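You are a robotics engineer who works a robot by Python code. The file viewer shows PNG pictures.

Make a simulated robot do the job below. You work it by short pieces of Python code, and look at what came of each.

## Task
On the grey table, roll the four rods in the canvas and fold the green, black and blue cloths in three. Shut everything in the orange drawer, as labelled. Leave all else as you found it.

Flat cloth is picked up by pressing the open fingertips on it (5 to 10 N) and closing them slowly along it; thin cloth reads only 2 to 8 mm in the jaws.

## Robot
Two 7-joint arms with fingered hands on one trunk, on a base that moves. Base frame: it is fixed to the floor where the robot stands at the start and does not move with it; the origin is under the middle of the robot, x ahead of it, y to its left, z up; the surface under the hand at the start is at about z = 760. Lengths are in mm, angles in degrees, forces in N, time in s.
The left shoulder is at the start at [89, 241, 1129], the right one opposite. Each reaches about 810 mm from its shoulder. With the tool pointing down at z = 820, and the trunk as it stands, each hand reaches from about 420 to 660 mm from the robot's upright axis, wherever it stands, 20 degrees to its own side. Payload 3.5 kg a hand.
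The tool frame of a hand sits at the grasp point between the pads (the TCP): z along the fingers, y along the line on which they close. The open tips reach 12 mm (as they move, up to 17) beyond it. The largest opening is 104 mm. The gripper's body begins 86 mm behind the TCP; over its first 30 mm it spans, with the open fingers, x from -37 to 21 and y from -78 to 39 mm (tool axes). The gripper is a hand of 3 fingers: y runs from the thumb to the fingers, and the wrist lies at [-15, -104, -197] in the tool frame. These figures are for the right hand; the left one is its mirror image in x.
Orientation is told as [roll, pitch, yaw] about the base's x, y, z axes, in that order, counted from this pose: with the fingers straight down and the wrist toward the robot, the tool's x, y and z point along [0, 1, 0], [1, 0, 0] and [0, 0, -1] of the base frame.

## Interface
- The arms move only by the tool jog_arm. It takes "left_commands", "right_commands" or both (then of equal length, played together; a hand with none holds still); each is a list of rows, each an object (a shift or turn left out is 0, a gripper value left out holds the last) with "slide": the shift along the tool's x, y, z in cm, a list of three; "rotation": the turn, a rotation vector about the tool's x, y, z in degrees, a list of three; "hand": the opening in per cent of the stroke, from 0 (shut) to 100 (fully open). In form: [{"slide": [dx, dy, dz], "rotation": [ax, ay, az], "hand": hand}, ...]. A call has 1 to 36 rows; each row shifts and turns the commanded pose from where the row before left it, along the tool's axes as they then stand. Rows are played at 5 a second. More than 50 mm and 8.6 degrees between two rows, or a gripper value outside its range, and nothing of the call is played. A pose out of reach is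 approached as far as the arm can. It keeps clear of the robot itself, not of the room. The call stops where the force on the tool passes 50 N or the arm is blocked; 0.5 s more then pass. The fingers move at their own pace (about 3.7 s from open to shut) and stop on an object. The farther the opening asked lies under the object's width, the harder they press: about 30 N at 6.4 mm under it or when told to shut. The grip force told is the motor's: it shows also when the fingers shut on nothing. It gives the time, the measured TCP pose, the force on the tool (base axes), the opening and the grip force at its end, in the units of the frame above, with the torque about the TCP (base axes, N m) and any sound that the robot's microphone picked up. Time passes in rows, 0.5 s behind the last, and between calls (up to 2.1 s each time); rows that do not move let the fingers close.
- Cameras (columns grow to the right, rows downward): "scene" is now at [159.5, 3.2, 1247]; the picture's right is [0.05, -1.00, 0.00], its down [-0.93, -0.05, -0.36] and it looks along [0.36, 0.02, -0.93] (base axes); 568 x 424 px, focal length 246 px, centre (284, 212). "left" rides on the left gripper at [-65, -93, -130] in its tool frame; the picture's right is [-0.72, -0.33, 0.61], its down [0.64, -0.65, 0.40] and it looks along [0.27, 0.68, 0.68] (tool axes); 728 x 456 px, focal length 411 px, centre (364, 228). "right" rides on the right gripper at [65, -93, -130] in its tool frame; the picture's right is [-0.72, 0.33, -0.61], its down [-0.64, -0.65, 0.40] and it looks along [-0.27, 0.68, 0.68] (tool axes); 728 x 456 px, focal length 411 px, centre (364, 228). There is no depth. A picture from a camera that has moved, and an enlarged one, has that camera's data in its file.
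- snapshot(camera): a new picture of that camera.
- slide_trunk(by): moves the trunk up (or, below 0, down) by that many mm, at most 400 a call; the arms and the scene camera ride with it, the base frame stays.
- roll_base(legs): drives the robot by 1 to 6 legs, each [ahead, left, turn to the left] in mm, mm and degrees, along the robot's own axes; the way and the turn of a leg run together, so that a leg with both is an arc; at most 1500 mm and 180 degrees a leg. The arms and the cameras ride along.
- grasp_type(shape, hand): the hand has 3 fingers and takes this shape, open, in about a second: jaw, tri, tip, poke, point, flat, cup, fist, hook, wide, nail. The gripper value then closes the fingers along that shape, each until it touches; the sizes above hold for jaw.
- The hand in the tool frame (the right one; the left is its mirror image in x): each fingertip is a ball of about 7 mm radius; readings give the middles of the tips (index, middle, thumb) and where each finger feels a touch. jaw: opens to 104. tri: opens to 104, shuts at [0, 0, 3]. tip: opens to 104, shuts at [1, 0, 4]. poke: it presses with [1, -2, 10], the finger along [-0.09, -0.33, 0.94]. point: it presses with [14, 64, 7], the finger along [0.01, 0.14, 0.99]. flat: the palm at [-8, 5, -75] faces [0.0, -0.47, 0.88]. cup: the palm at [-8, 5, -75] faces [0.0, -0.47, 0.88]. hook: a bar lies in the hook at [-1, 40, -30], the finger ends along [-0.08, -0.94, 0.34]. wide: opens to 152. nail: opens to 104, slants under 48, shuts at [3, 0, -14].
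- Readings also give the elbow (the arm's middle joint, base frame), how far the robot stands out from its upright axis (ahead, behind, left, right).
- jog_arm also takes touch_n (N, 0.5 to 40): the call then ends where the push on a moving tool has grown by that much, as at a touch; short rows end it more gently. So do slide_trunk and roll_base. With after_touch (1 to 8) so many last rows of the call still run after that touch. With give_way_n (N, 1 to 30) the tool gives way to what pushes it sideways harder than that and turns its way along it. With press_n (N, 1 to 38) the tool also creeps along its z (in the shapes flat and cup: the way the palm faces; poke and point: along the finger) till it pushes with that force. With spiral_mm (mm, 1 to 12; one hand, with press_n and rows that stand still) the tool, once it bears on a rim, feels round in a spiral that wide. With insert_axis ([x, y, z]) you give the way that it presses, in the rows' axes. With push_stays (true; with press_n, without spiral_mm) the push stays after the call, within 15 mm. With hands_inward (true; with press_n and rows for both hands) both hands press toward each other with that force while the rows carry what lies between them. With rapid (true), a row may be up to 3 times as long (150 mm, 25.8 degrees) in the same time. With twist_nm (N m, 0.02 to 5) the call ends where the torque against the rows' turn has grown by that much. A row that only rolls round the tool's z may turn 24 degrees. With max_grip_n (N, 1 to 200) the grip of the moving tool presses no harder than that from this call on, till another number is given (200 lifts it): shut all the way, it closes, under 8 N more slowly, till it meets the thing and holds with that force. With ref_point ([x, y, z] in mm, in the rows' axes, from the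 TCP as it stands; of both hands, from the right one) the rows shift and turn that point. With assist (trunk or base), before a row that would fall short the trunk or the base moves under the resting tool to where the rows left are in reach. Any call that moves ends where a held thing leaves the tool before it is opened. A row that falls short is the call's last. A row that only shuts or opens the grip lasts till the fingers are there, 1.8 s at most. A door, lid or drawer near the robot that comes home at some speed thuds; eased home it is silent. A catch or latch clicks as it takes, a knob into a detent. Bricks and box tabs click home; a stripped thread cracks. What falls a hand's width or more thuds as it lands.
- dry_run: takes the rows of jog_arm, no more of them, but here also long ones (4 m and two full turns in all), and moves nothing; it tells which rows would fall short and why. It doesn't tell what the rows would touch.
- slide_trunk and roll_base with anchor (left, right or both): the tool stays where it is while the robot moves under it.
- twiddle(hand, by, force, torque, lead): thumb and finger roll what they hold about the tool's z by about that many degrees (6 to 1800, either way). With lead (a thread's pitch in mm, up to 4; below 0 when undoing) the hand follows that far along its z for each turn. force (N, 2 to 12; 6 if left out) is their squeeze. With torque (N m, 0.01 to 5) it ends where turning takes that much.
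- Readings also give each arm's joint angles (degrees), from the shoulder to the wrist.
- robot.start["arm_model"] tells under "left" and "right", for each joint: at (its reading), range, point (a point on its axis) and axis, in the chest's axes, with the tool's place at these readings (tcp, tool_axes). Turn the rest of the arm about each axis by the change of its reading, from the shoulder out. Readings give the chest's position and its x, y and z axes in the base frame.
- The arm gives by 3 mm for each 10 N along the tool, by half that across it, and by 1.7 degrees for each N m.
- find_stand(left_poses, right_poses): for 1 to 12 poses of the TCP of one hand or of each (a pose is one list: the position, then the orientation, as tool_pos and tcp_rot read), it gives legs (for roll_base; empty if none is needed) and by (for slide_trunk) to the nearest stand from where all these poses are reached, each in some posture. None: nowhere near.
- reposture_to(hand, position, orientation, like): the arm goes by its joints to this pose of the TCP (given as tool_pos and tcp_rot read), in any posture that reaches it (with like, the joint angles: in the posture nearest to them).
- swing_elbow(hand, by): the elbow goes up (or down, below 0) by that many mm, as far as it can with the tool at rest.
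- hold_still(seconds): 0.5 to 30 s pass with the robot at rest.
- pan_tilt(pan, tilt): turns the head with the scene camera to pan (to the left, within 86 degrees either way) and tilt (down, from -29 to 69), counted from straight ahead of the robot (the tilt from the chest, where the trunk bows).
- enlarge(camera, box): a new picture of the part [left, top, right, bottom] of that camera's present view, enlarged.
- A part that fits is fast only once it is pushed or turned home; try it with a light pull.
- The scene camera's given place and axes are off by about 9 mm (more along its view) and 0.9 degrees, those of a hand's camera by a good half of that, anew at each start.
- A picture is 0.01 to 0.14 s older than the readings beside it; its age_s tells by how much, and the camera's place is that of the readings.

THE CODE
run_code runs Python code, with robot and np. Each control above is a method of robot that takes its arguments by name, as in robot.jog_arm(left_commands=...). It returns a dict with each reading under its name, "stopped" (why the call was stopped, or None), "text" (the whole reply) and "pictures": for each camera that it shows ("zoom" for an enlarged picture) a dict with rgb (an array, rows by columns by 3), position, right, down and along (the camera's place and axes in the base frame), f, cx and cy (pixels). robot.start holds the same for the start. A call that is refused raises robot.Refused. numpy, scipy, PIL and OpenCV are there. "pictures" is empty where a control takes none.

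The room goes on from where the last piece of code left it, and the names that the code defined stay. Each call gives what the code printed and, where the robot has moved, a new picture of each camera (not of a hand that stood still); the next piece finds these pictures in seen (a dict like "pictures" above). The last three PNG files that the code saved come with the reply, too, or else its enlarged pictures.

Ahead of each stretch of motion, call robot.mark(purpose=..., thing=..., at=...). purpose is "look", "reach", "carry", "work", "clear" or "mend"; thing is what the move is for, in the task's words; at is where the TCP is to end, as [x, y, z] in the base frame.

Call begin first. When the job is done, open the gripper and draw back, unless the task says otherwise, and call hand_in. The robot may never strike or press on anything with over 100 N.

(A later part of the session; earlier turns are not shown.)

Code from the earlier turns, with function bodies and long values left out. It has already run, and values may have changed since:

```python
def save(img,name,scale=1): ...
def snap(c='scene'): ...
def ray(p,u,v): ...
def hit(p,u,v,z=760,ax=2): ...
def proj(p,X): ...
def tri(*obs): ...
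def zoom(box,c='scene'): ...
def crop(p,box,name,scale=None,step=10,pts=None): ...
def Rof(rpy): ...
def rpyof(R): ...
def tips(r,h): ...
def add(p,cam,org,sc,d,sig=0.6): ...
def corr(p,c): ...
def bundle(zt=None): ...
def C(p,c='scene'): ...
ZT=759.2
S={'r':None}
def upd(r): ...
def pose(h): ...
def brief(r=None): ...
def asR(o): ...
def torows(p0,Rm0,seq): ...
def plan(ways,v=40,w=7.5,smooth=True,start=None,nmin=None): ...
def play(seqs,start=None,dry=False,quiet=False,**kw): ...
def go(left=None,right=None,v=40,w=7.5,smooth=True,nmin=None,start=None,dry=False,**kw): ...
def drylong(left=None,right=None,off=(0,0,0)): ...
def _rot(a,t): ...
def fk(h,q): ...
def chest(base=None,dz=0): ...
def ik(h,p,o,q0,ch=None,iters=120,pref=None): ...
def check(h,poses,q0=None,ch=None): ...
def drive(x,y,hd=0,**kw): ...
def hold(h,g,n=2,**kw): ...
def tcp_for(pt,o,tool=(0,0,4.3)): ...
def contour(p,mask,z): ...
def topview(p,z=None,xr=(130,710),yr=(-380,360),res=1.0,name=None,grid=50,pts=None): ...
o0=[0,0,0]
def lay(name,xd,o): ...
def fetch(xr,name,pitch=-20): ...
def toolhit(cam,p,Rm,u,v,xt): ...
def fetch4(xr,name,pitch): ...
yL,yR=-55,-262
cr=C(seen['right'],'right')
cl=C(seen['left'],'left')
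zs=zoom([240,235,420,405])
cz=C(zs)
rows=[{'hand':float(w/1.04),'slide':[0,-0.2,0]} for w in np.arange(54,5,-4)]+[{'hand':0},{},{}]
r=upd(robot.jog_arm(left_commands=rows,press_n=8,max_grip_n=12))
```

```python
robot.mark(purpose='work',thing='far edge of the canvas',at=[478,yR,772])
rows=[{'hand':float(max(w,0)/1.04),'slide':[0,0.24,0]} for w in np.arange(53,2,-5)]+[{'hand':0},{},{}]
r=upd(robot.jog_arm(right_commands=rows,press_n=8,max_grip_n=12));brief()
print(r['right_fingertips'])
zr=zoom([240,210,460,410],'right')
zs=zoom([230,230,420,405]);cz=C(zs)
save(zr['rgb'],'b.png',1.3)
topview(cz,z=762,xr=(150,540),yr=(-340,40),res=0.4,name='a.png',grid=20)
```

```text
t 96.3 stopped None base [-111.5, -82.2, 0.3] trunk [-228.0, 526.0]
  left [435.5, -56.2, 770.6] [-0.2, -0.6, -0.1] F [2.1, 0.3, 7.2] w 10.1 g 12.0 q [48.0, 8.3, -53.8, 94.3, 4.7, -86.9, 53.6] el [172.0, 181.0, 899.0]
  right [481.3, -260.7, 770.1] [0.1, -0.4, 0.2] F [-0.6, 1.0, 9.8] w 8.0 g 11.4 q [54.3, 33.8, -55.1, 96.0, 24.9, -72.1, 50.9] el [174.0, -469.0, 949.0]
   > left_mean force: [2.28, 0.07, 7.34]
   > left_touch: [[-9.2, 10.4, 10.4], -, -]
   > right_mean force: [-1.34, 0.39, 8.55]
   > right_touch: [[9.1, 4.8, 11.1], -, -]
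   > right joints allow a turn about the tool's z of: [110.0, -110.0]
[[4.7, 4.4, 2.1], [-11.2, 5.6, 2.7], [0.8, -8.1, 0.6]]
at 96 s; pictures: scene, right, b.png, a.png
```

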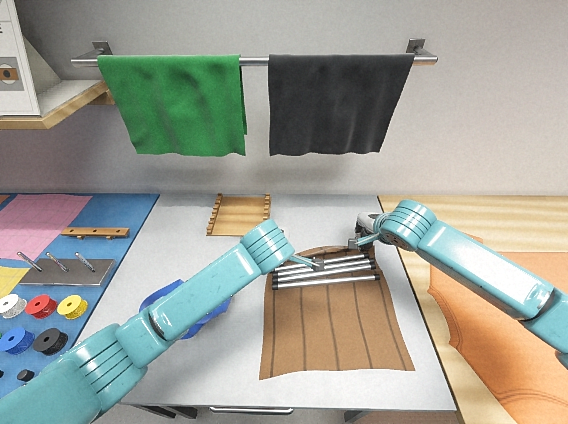

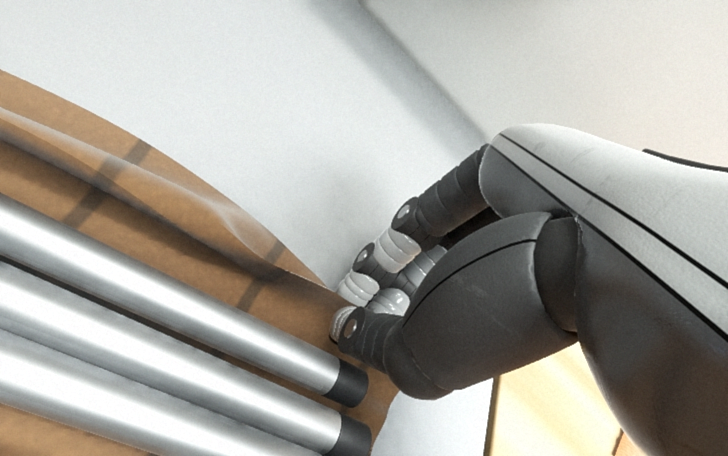

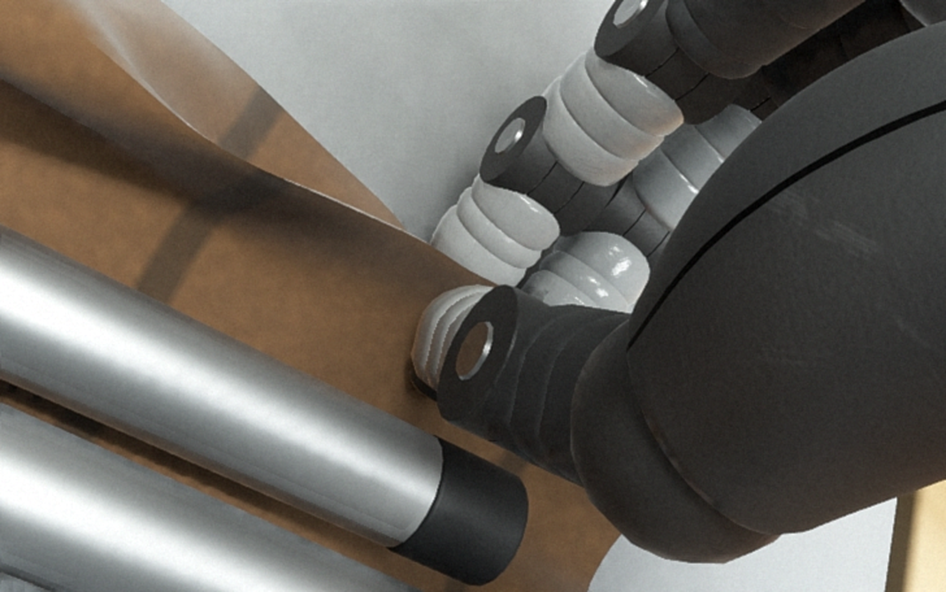

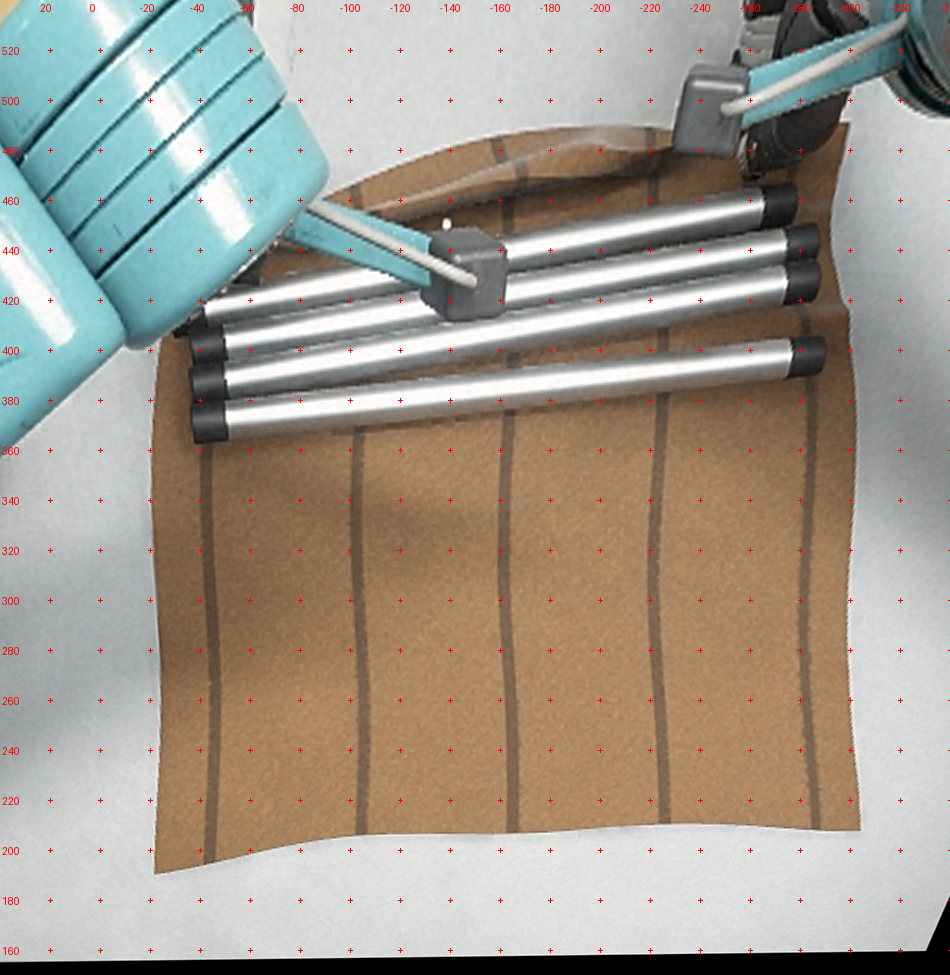

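```python
robot.mark(purpose='work',thing='canvas flap over the rods',at=[432,yL,790])
r=go(left=[([436,yL,780],[0,-3,0],None),([433,yL,789],[0,-12,0],None)],right=[([480,yR,780],[0,-3,0],None),([455,yR,790],[0,-12,0],None)],v=5)
zs=zoom([230,225,420,405]);cz=C(zs)
topview(cz,z=765,xr=(150,540),yr=(-340,40),res=0.4,name='a.png',grid=20)
```

```text
t 98.5 stopped None base [-111.5, -82.2, 0.3] trunk [-228.0, 526.0]
  left [431.5, -54.2, 783.5] [0.2, -11.6, 0.4] F [0.5, -0.3, -0.9] w 10.1 g 12.0 q [44.3, 11.3, -57.7, 102.2, -7.2, -84.7, 58.7] el [155.0, 195.0, 887.0]
  right [454.2, -263.0, 785.5] [0.1, -11.5, -0.1] F [0.9, -0.2, 0.4] w 2.1 g 12.2 q [46.2, 39.6, -54.8, 110.9, 10.2, -71.0, 60.2] el [138.0, -496.0, 938.0]
   > right_touch: [-, -, [3.9, -10.0, 10.5]]
   > left joints allow a turn about the tool's z of: [180.0, -70.0]
   > right joints allow a turn about the tool's z of: [120.0, -220.0]
at 98 s; pictures: scene, right, left, a.png
```

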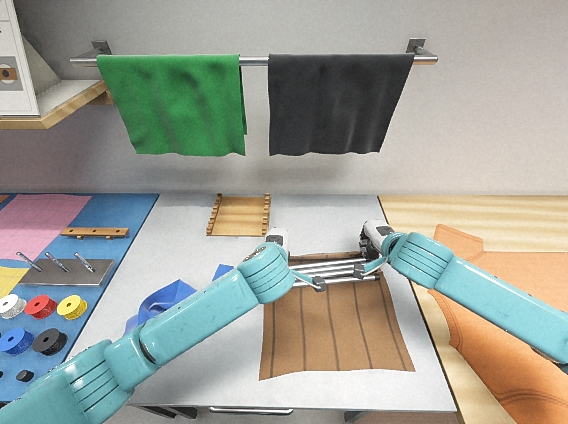

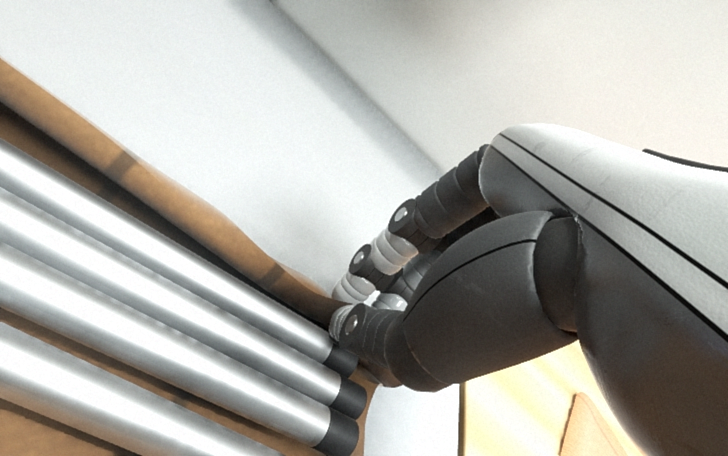

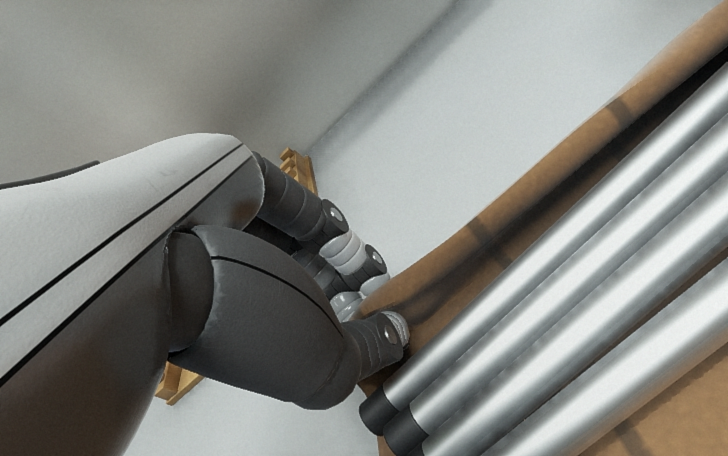

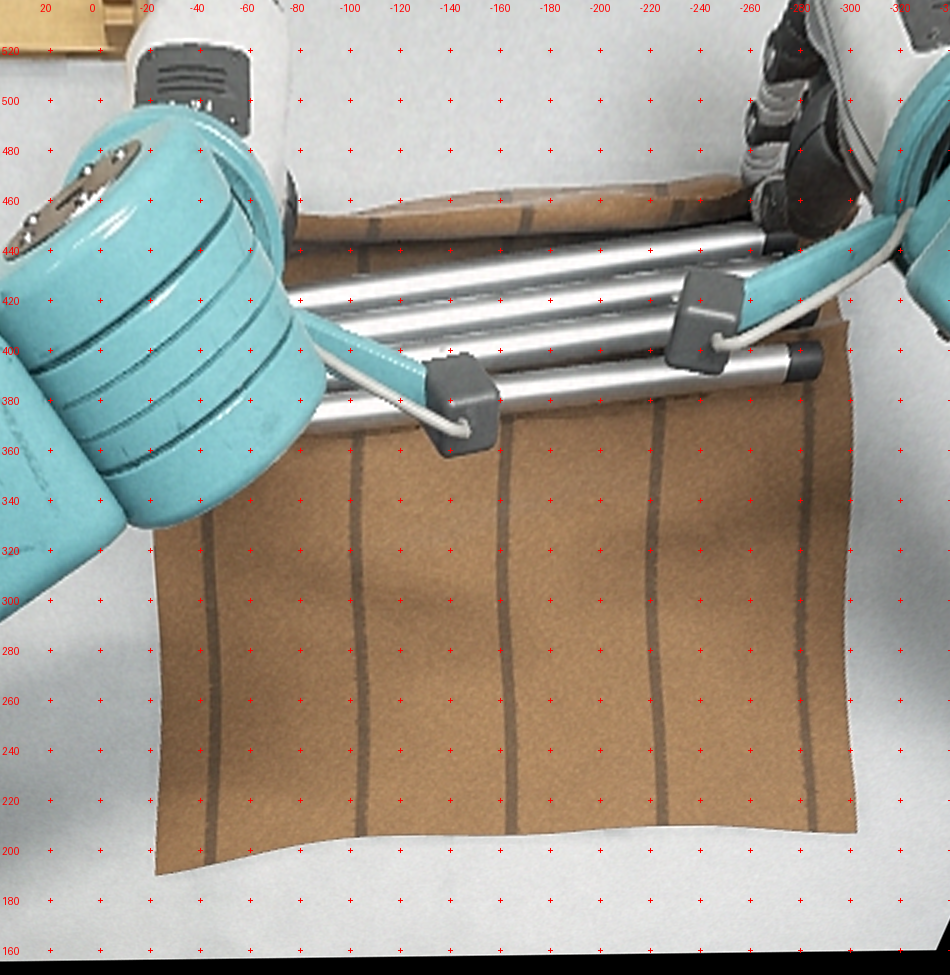

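```python
r=go(left=[([427,yL,792],[0,-18,0],None),([408,yL,796],[0,-33,0],None)],right=[([447,yR,793],[0,-18,0],None),([418,yR,797],[0,-33,0],None)],v=5,w=4)
zs=zoom([230,225,420,405]);cz=C(zs)
topview(cz,z=765,xr=(150,540),yr=(-340,40),res=0.4,name='a.png',grid=20)
```

```text
t 100.4 stopped None base [-111.5, -82.2, 0.3] trunk [-228.0, 526.0]
  left [408.1, -55.6, 796.2] [0.2, -32.7, -0.5] F [0.1, 1.1, -1.0] w 9.5 g 12.1 q [36.7, 16.5, -67.6, 109.6, -34.9, -78.0, 71.2] el [115.0, 220.0, 868.0]
  right [418.1, -261.8, 797.1] [-0.1, -33.0, 0.1] F [0.1, -0.6, -0.7] w 2.1 g 12.1 q [30.8, 44.1, -57.2, 121.4, -26.9, -64.6, 77.2] el [75.0, -514.0, 917.0]
   > left joints allow a turn about the tool's z of: [110.0, -60.0]
   > right joints allow a turn about the tool's z of: [120.0, -90.0]
at 100 s; pictures: scene, right, left, a.png
```

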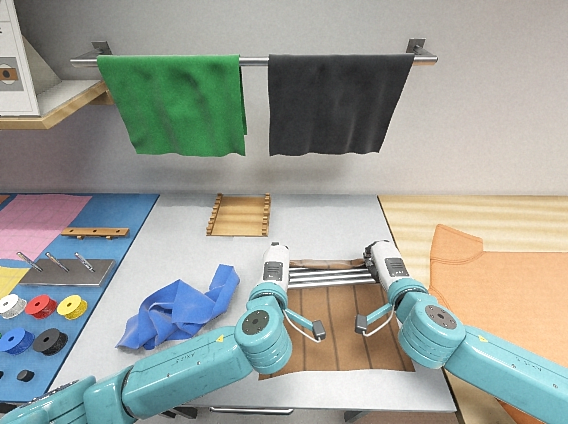

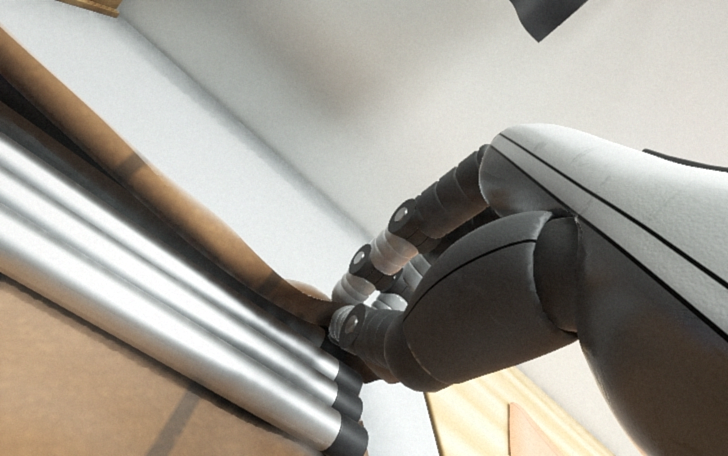

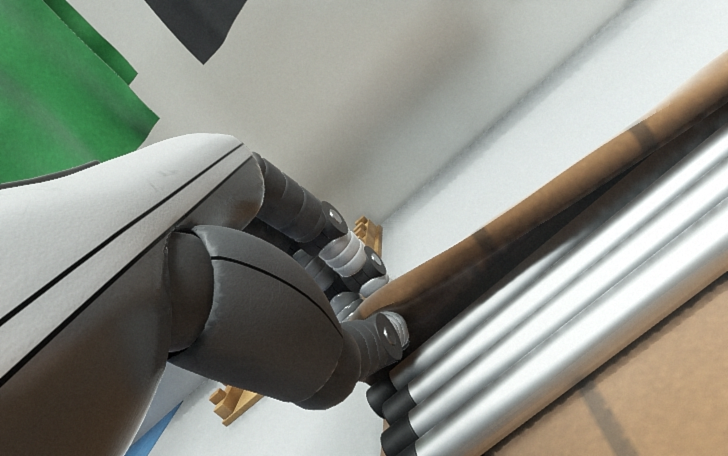

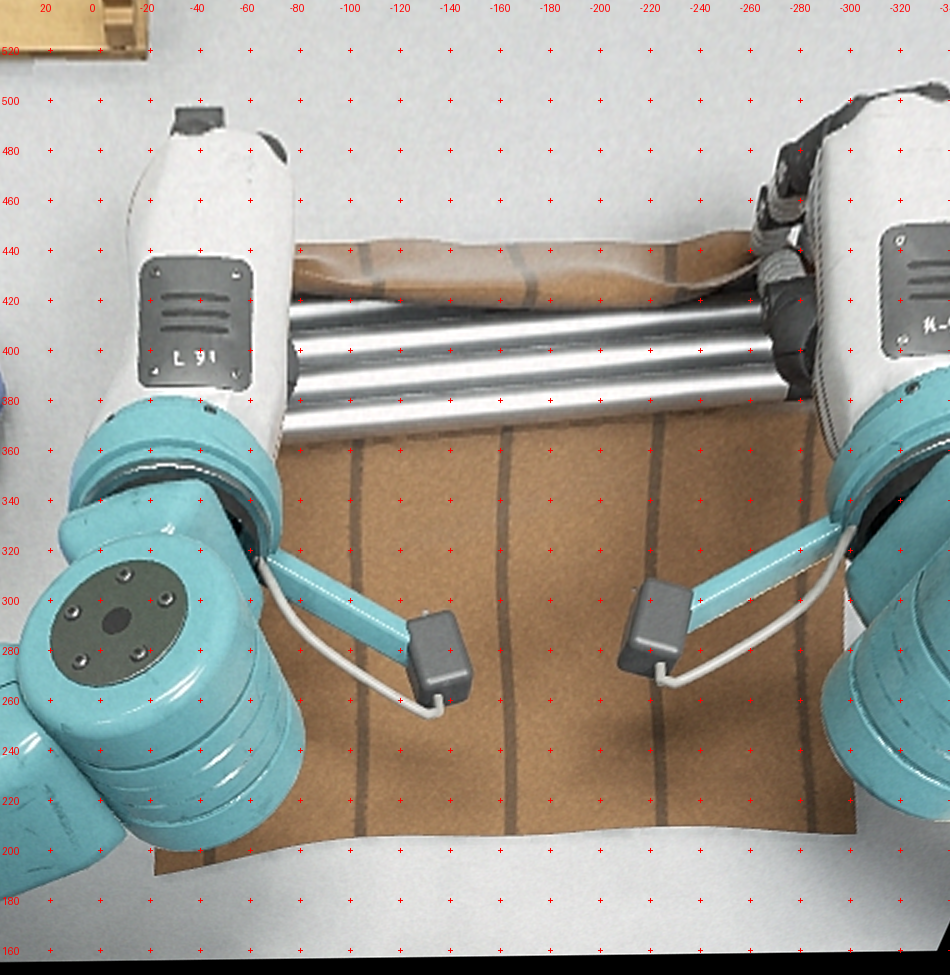

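```python
r=go(left=[([380,yL,793],[0,-42,0],None)],right=[([395,yR,793],[0,-42,0],None)],v=5,w=4)
cr=C(snap('right'),'right');cl=C(snap('left'),'left')
save(cr['rgb'],'b.png',1.3);save(cl['rgb'],'c.png',1.3)
zs=zoom([230,225,420,405]);cz=C(zs)
topview(cz,z=775,xr=(250,500),yr=(-340,40),res=0.35,name='a.png',grid=20)
```

```text
t 102.1 stopped None base [-111.5, -82.2, 0.3] trunk [-228.0, 526.0]
  left [380.5, -54.6, 792.8] [-0.1, -42.1, 0.1] F [1.0, 1.0, -0.6] w 9.5 g 11.5 q [31.4, 18.2, -72.7, 109.8, -51.9, -77.1, 79.4] el [87.0, 227.0, 856.9]
  right [394.7, -261.5, 792.8] [0.1, -41.9, 0.0] F [0.7, -0.2, -0.8] w 2.1 g 12.4 q [22.6, 44.3, -58.1, 121.3, -46.6, -62.4, 86.9] el [43.0, -515.0, 906.0]
   > left joints allow a turn about the tool's z of: [140.0, -60.0]
   > right joints allow a turn about the tool's z of: [110.0, -120.0]
at 102 s; pictures: scene, right, left, b.png, c.png, a.png
```

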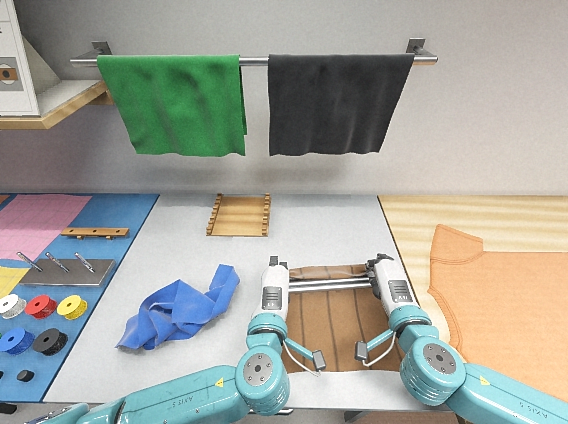

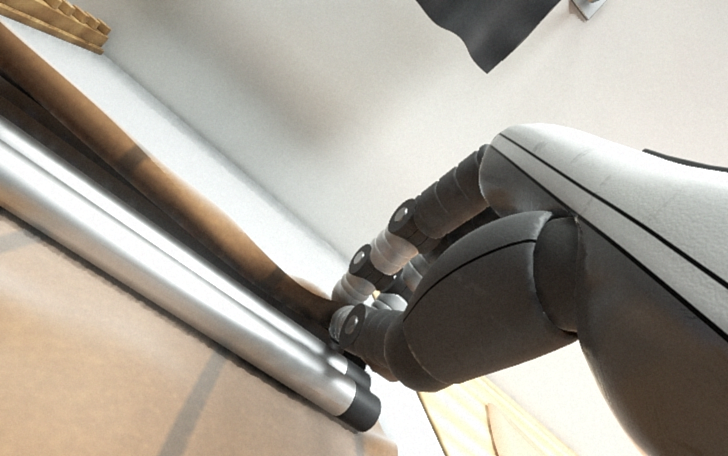

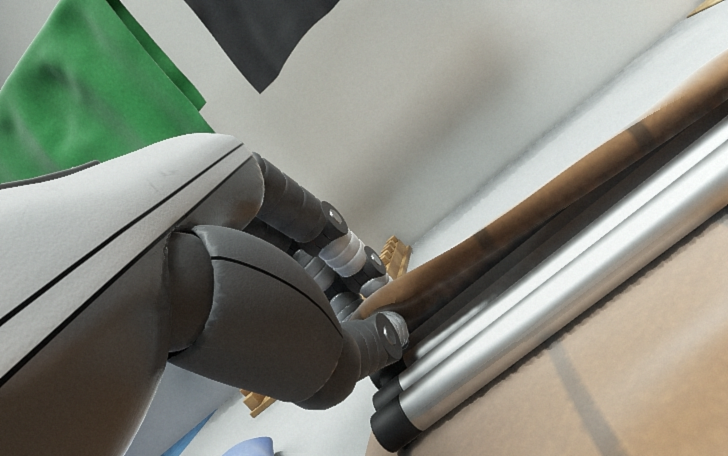

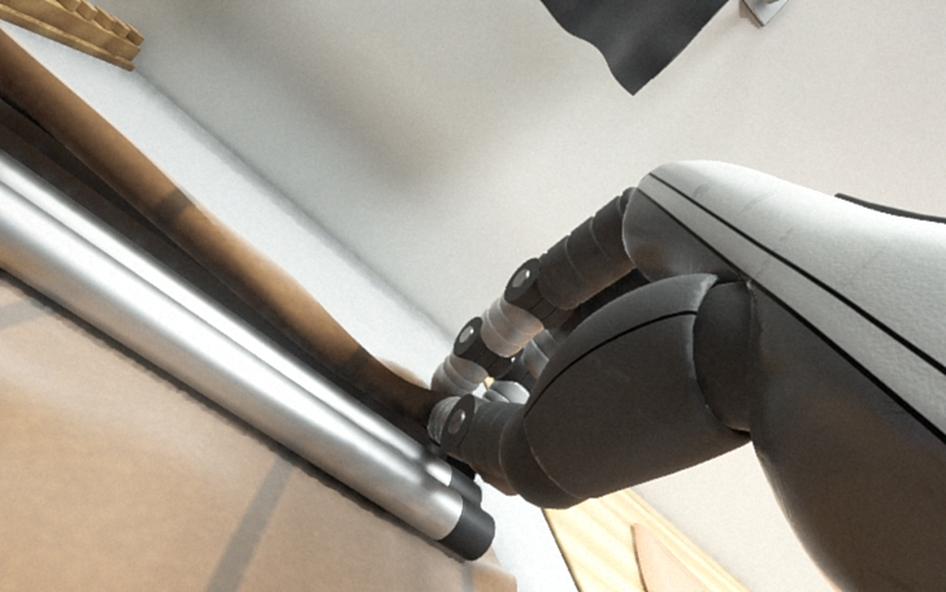

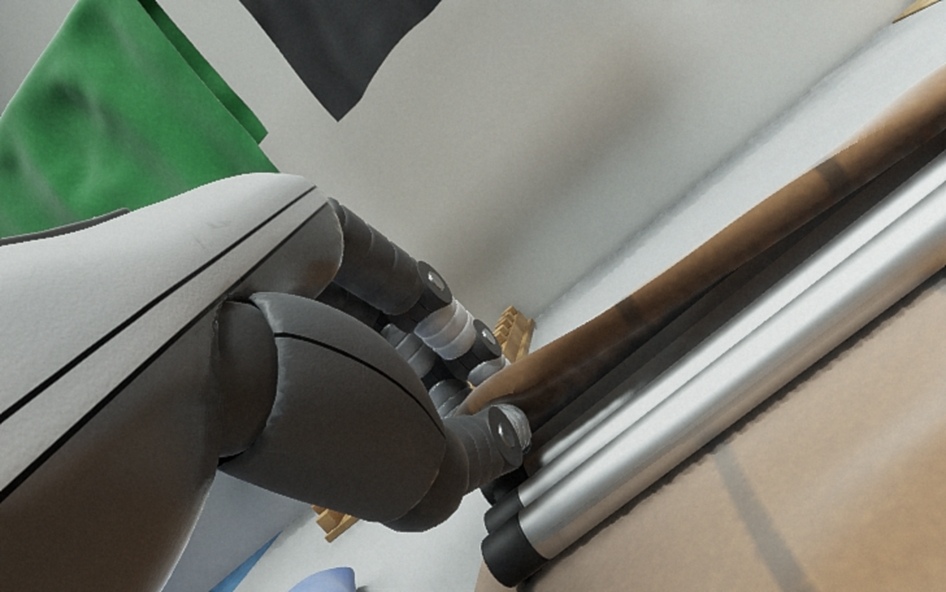

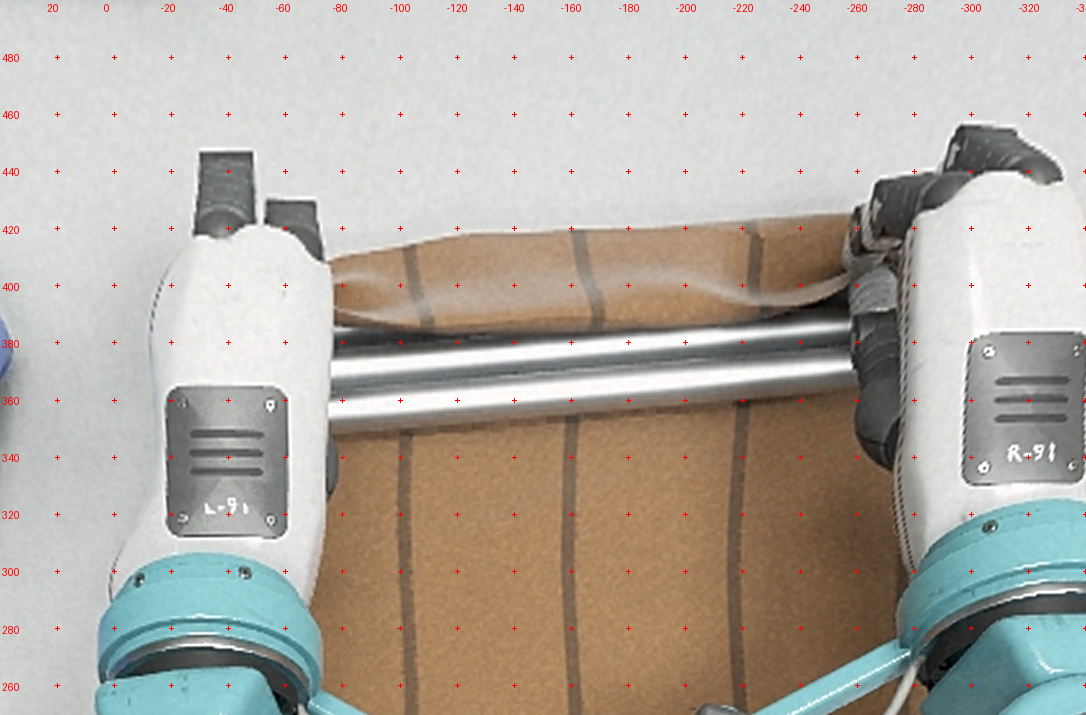

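```python
o=[0,-42,0]
r=go(left=[([374,yL,792],o,None),([377,yL,796],o,20),([350,yL,795],o,20),([325,yL,812],[0,-35,0],24)],right=[([388,yR,792],o,None),([391,yR,796],o,20),([364,yR,795],o,20),([339,yR,812],[0,-35,0],24)],v=[5,3,8,15],nmin=[1,4,3,2],smooth=False)
zs=zoom([230,225,420,405]);cz=C(zs)
topview(cz,z=775,xr=(250,500),yr=(-340,40),res=0.35,name='a.png',grid=20)
```

```text
t 104.8 stopped None base [-111.5, -82.2, 0.3] trunk [-228.0, 526.0]
  left [324.5, -55.1, 811.7] [-0.2, -34.9, 0.0] F [-0.2, 0.6, -0.9] w 22.2 g 0.0 q [27.5, 18.1, -73.4, 122.7, -47.6, -86.8, 69.2] el [68.0, 227.0, 849.0]
  right [338.8, -262.2, 811.4] [-0.3, -34.8, 0.3] F [0.2, 0.3, -0.8] w 23.4 g 0.0 q [19.4, 49.0, -58.6, 135.7, -38.5, -71.8, 78.9] el [28.0, -534.0, 918.0]
   > left joints allow a turn about the tool's z of: [330.0, -50.0]
   > right joints allow a turn about the tool's z of: [100.0, -320.0]
at 105 s; pictures: scene, right, left, a.png
```

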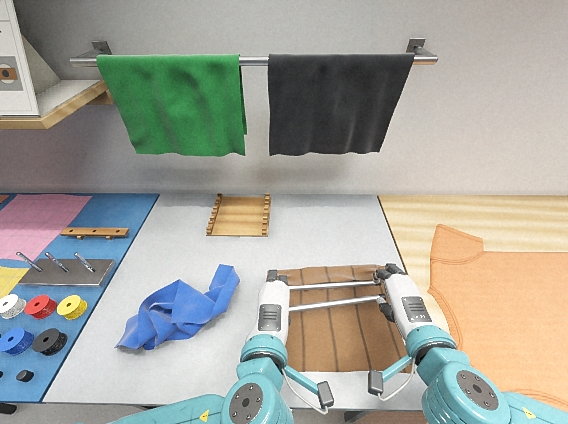

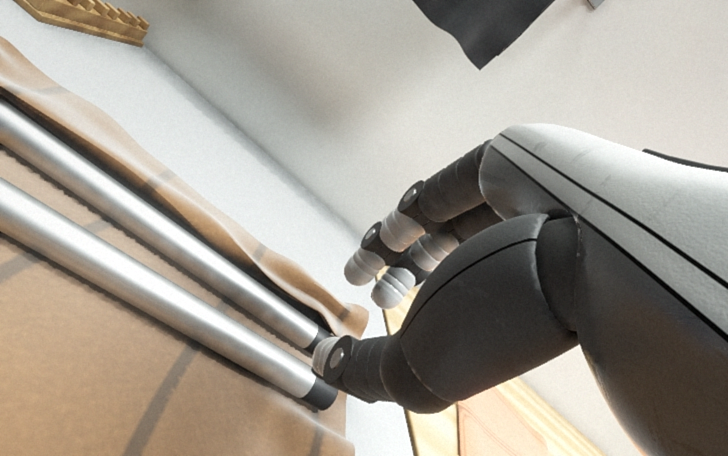

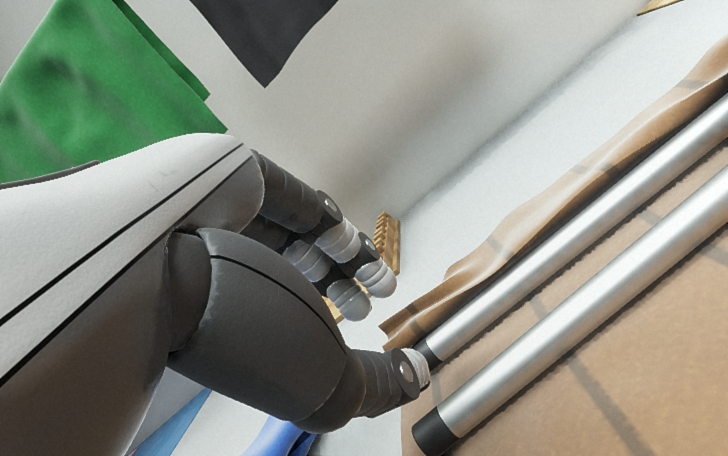

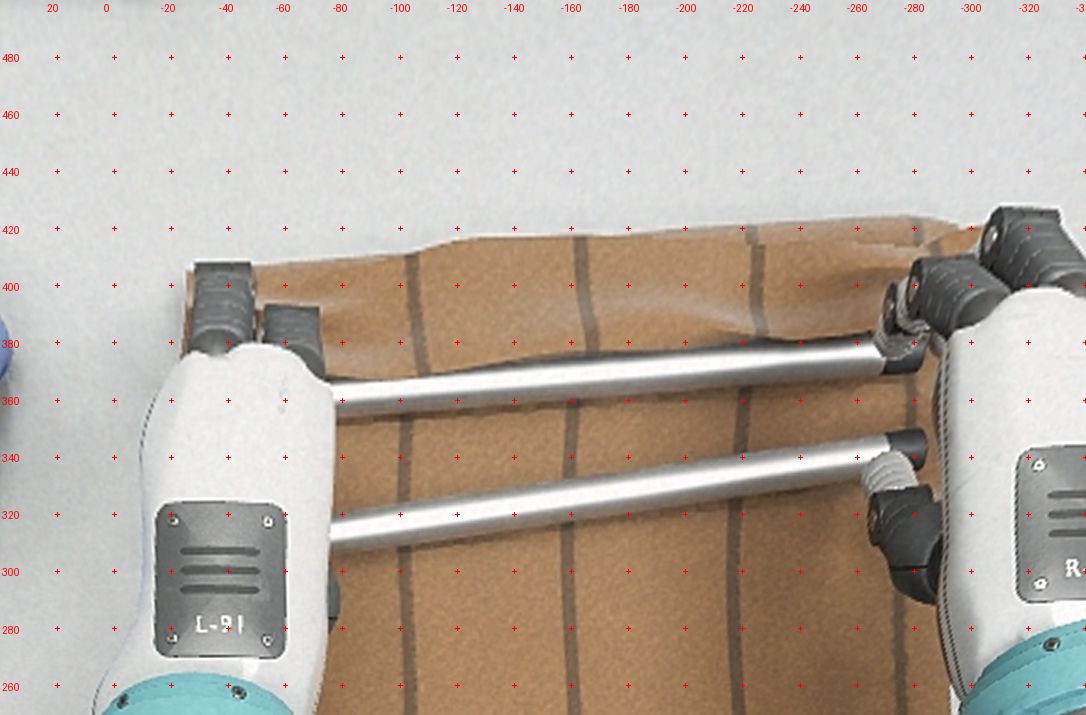

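```python
def by_thumb(x,y,z,pitch,w,yaw=0):
    o=[0,pitch,yaw];return (np.array([x,y,z])-Rof(o)@[0,-(w/2+7.8),3.2],o,w)
def by_finger(x,y,z,pitch,w,yaw=0):
    o=[0,pitch,yaw];return (np.array([x,y,z])-Rof(o)@[0,(w/2+7.2),3.8],o,w)
def view(z=769,xr=(170,470),yr=(-340,40),res=0.35,box=(225,235,425,410),name='a.png'):
    zs=zoom(list(box));topview(C(zs),z=z,xr=xr,yr=yr,res=res,name=name,grid=20);return zs
robot.mark(purpose='mend',thing='nearest rod',at=[360,yL,785])
r=go(left=[by_thumb(290,yL,792,-27,50),by_thumb(291,yL,773,-27,50),by_thumb(335,yL,772.5,-27,50)],
     right=[by_thumb(319,yR,792,-27,50),by_thumb(320,yR,773,-27,50),by_thumb(352,yR,772.5,-27,50)],v=[10,8,5],nmin=[5,2,1],smooth=False)
print(tips(r,'left'),tips(r,'right'))
zs=view()
```

```text
t 108.6 stopped None base [-111.5, -82.2, 0.3] trunk [-228.0, 526.0]
  left [363.6, -54.7, 790.0] [0.3, -27.3, 0.3] F [-0.9, 1.1, -0.6] w 46.0 g 0.1 q [31.8, 16.0, -67.2, 116.2, -34.1, -84.6, 66.9] el [93.0, 217.0, 857.0]
  right [381.2, -262.2, 791.0] [0.2, -27.5, -0.3] F [-0.2, -0.3, -0.3] w 47.1 g 0.2 q [27.5, 45.8, -56.3, 127.8, -22.3, -69.6, 74.3] el [62.0, -522.0, 917.0]
   > left joints allow a turn about the tool's z of: [310.0, -50.0]
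   > right joints allow a turn about the tool's z of: [100.0, -310.0]
[[394.2 -60.8 800.9]
 [393.3 -43.  801.5]
 [335.9 -55.  771.2]] [[ 411.7 -256.1  802.3]
 [ 411.9 -273.6  801.9]
 [ 353.2 -262.4  773.1]]
at 109 s; pictures: scene, right, left, a.png
```

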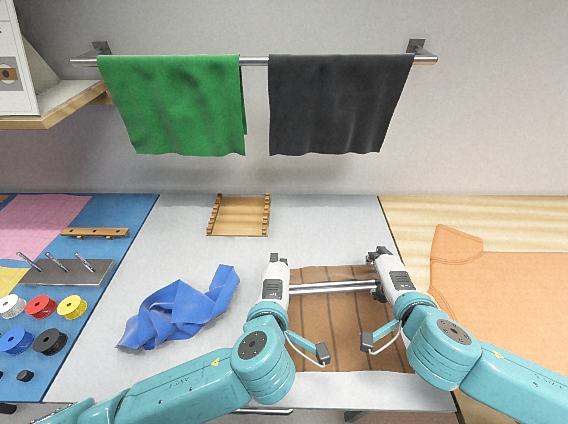

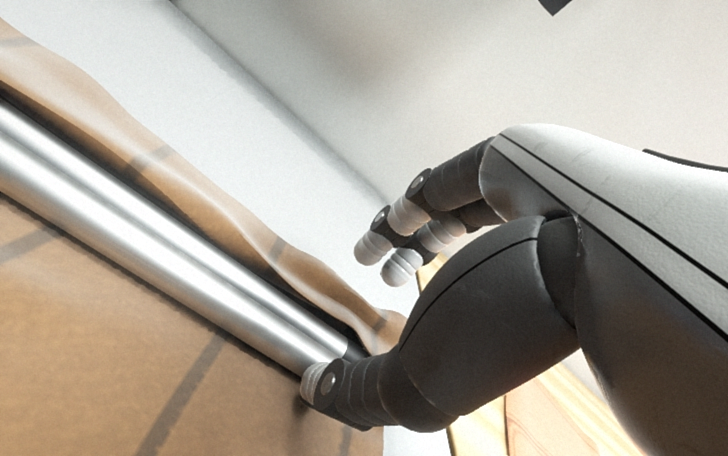

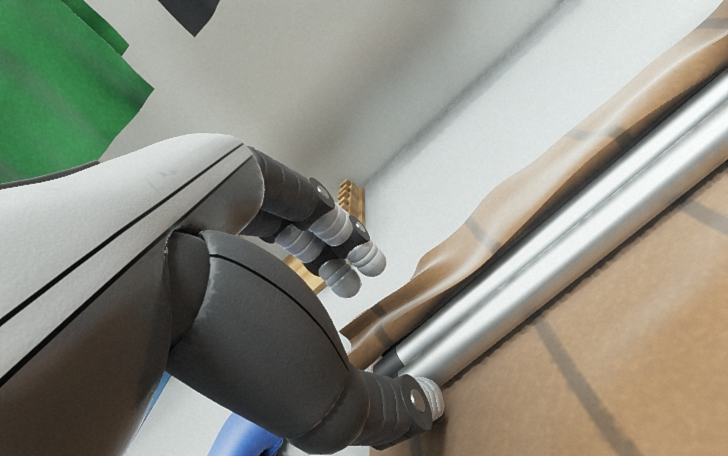

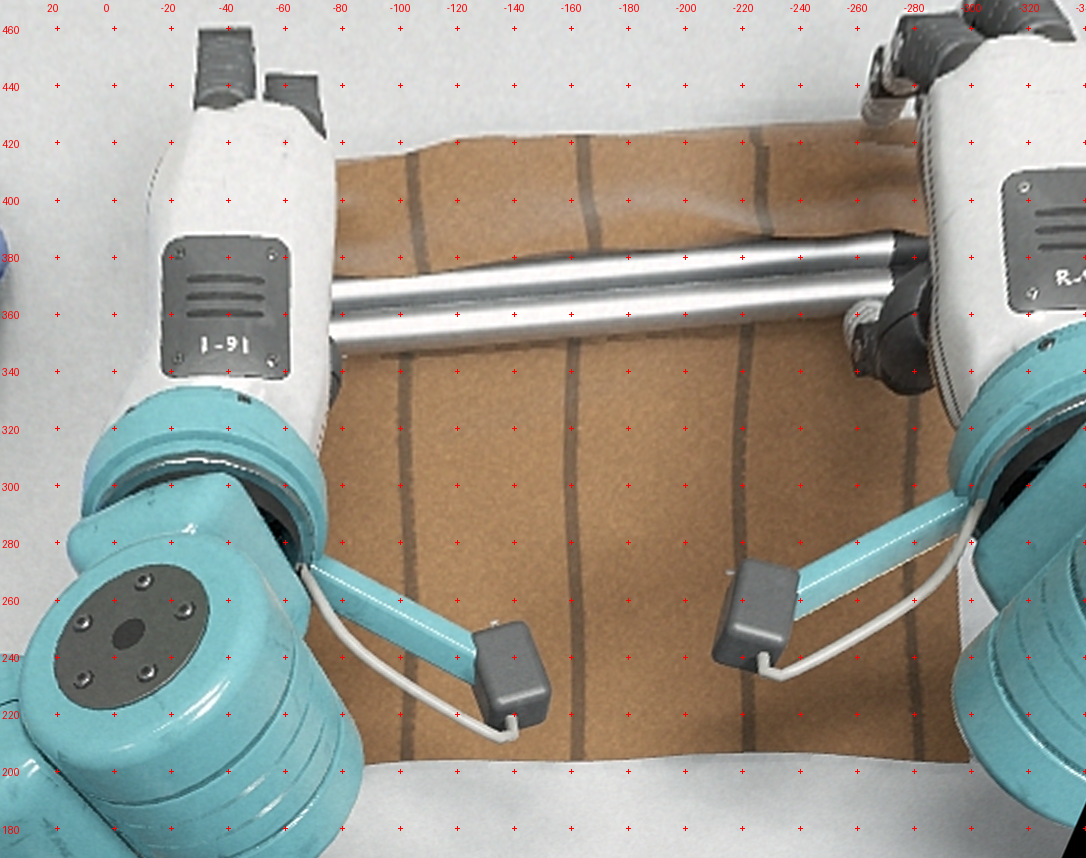

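```python
robot.mark(purpose='work',thing='canvas flap over the rods',at=[330,yL,782])
r=go(left=[by_finger(393,yL,790,-10,50)],right=[by_finger(408,yR,790,-10,50)],v=8,w=5,quiet=True)
print(r['left_ft_force'],r['right_ft_force'])
r=go(left=[by_finger(393,yL,790,-10,50),by_finger(358,yL,790,-10,50)],right=[by_finger(408,yR,790,-10,50),by_finger(373,yR,790,-10,50)],v=4,nmin=[3,1],smooth=False,press_n=3)
print(tips(r,'left'),tips(r,'right'))
zs=view()
```

```text
[0.3, 0.4, -0.5] [0.4, 0.0, -0.4]
t 112.7 stopped None base [-111.5, -82.2, 0.3] trunk [-228.0, 526.0]
  left [327.3, -55.2, 779.9] [0.1, -10.1, -0.2] F [0.9, -0.2, 1.2] w 49.8 g 0.2 q [31.1, 12.8, -60.7, 120.2, -17.4, -95.2, 57.9] el [93.0, 202.0, 854.0]
  right [342.6, -261.9, 778.1] [-0.1, -9.9, -0.3] F [1.3, -0.2, 1.5] w 48.8 g 0.1 q [31.2, 45.9, -53.7, 131.9, 0.7, -80.8, 66.0] el [76.0, -522.0, 924.0]
   > left joints allow a turn about the tool's z of: [270.0, -40.0]
   > right joints allow a turn about the tool's z of: [70.0, -280.0]
[[357.9 -61.1 782.7]
 [359.2 -43.8 782. ]
 [295.2 -55.5 771.7]] [[ 375.1 -255.9  779.6]
 [ 375.1 -273.4  779.2]
 [ 311.8 -261.9  769.7]]
at 113 s; pictures: scene, right, left, a.png
```

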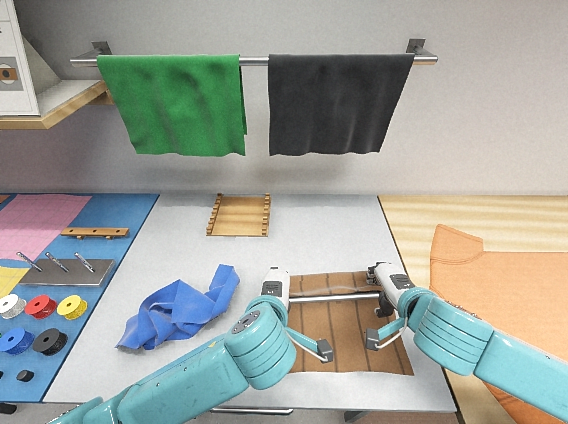

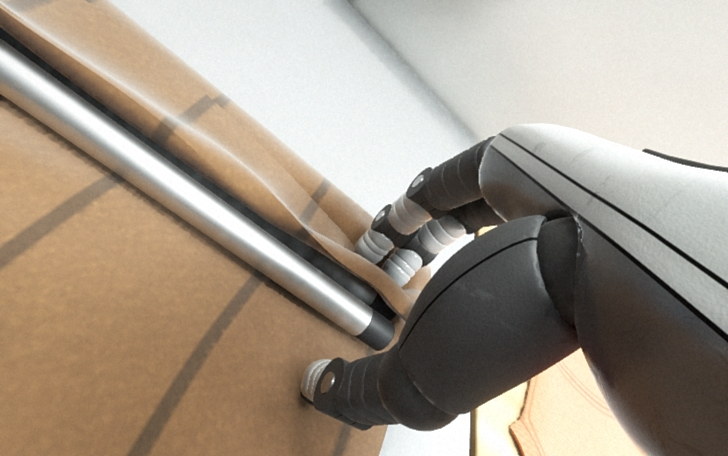

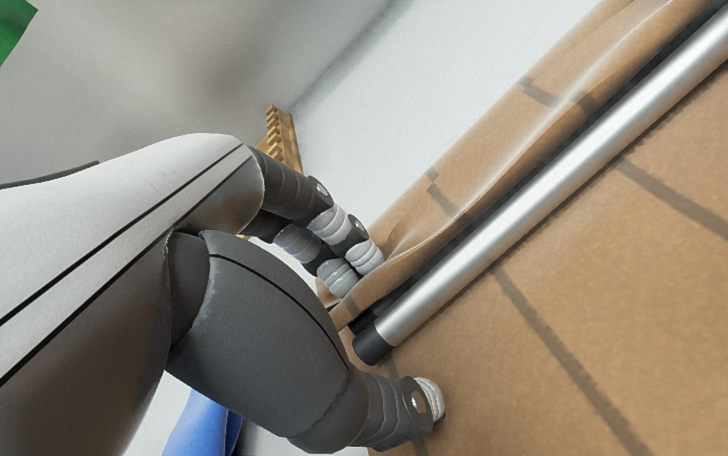

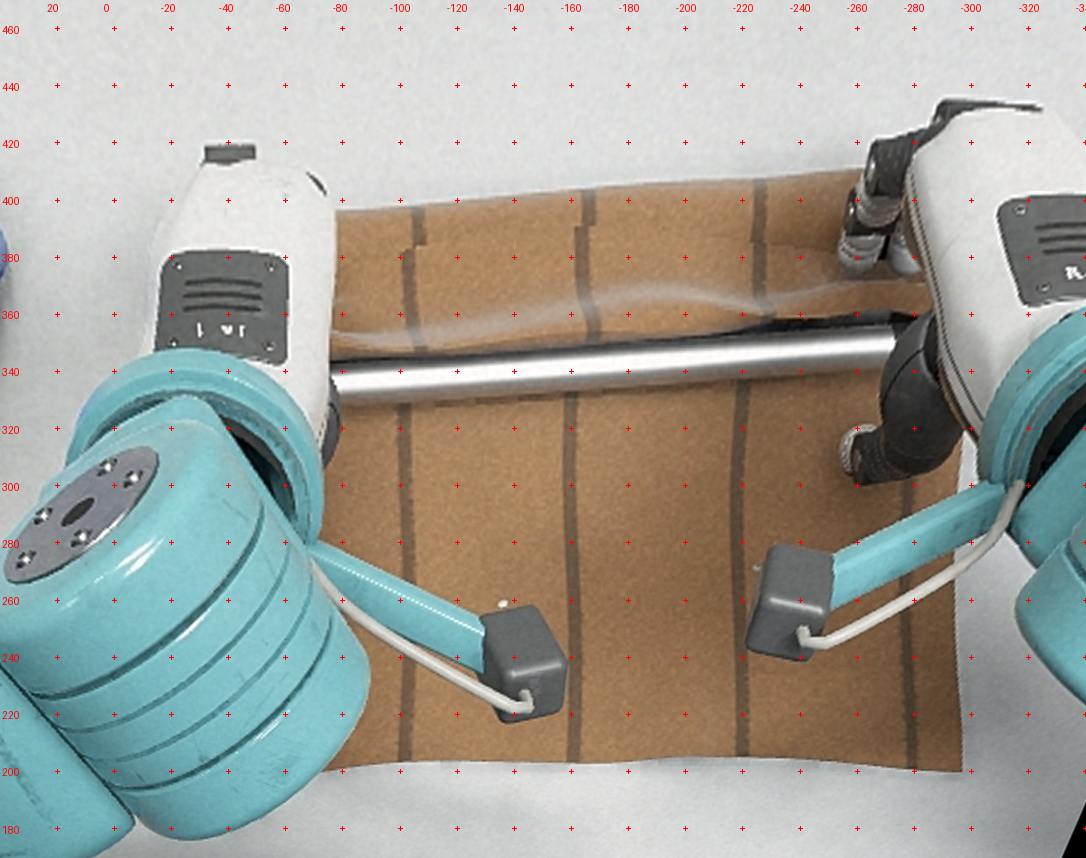

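```python
r=go(left=[by_finger(359,yL,795,-7,50),by_finger(376,yL,795,-7,50),by_finger(376,yL,783,-7,50),by_finger(334,yL,783,-7,50)],
     right=[by_finger(375,yR,795,-7,50),by_finger(394,yR,795,-7,50),by_finger(394,yR,782.5,-7,50),by_finger(348,yR,782.5,-7,50)],v=[8,12,6,5],smooth=False)
print(tips(r,'left'),tips(r,'right'))
zs=view()
```

```text
t 116.4 stopped None base [-111.5, -82.2, 0.3] trunk [-228.0, 526.0]
  left [302.2, -54.8, 782.7] [-0.3, -7.3, -0.1] F [0.4, 0.4, 0.2] w 50.0 g 0.0 q [29.3, 12.6, -61.1, 124.0, -16.8, -99.4, 57.3] el [84.0, 201.0, 850.0]
  right [314.7, -262.6, 782.3] [-0.1, -7.2, 0.1] F [1.2, 0.0, 0.8] w 50.2 g 0.1 q [28.9, 47.1, -52.8, 136.8, 2.4, -84.7, 65.5] el [67.0, -527.0, 925.0]
   > left joints allow a turn about the tool's z of: [270.0, -40.0]
   > right joints allow a turn about the tool's z of: [60.0, -290.0]
[[334.4 -59.3 782.6]
 [334.1 -43.4 783.2]
 [269.8 -55.2 776.1]] [[ 347.2 -256.4  782.3]
 [ 347.3 -273.9  781.9]
 [ 281.9 -263.   775.6]]
at 116 s; pictures: scene, right, left, a.png
```

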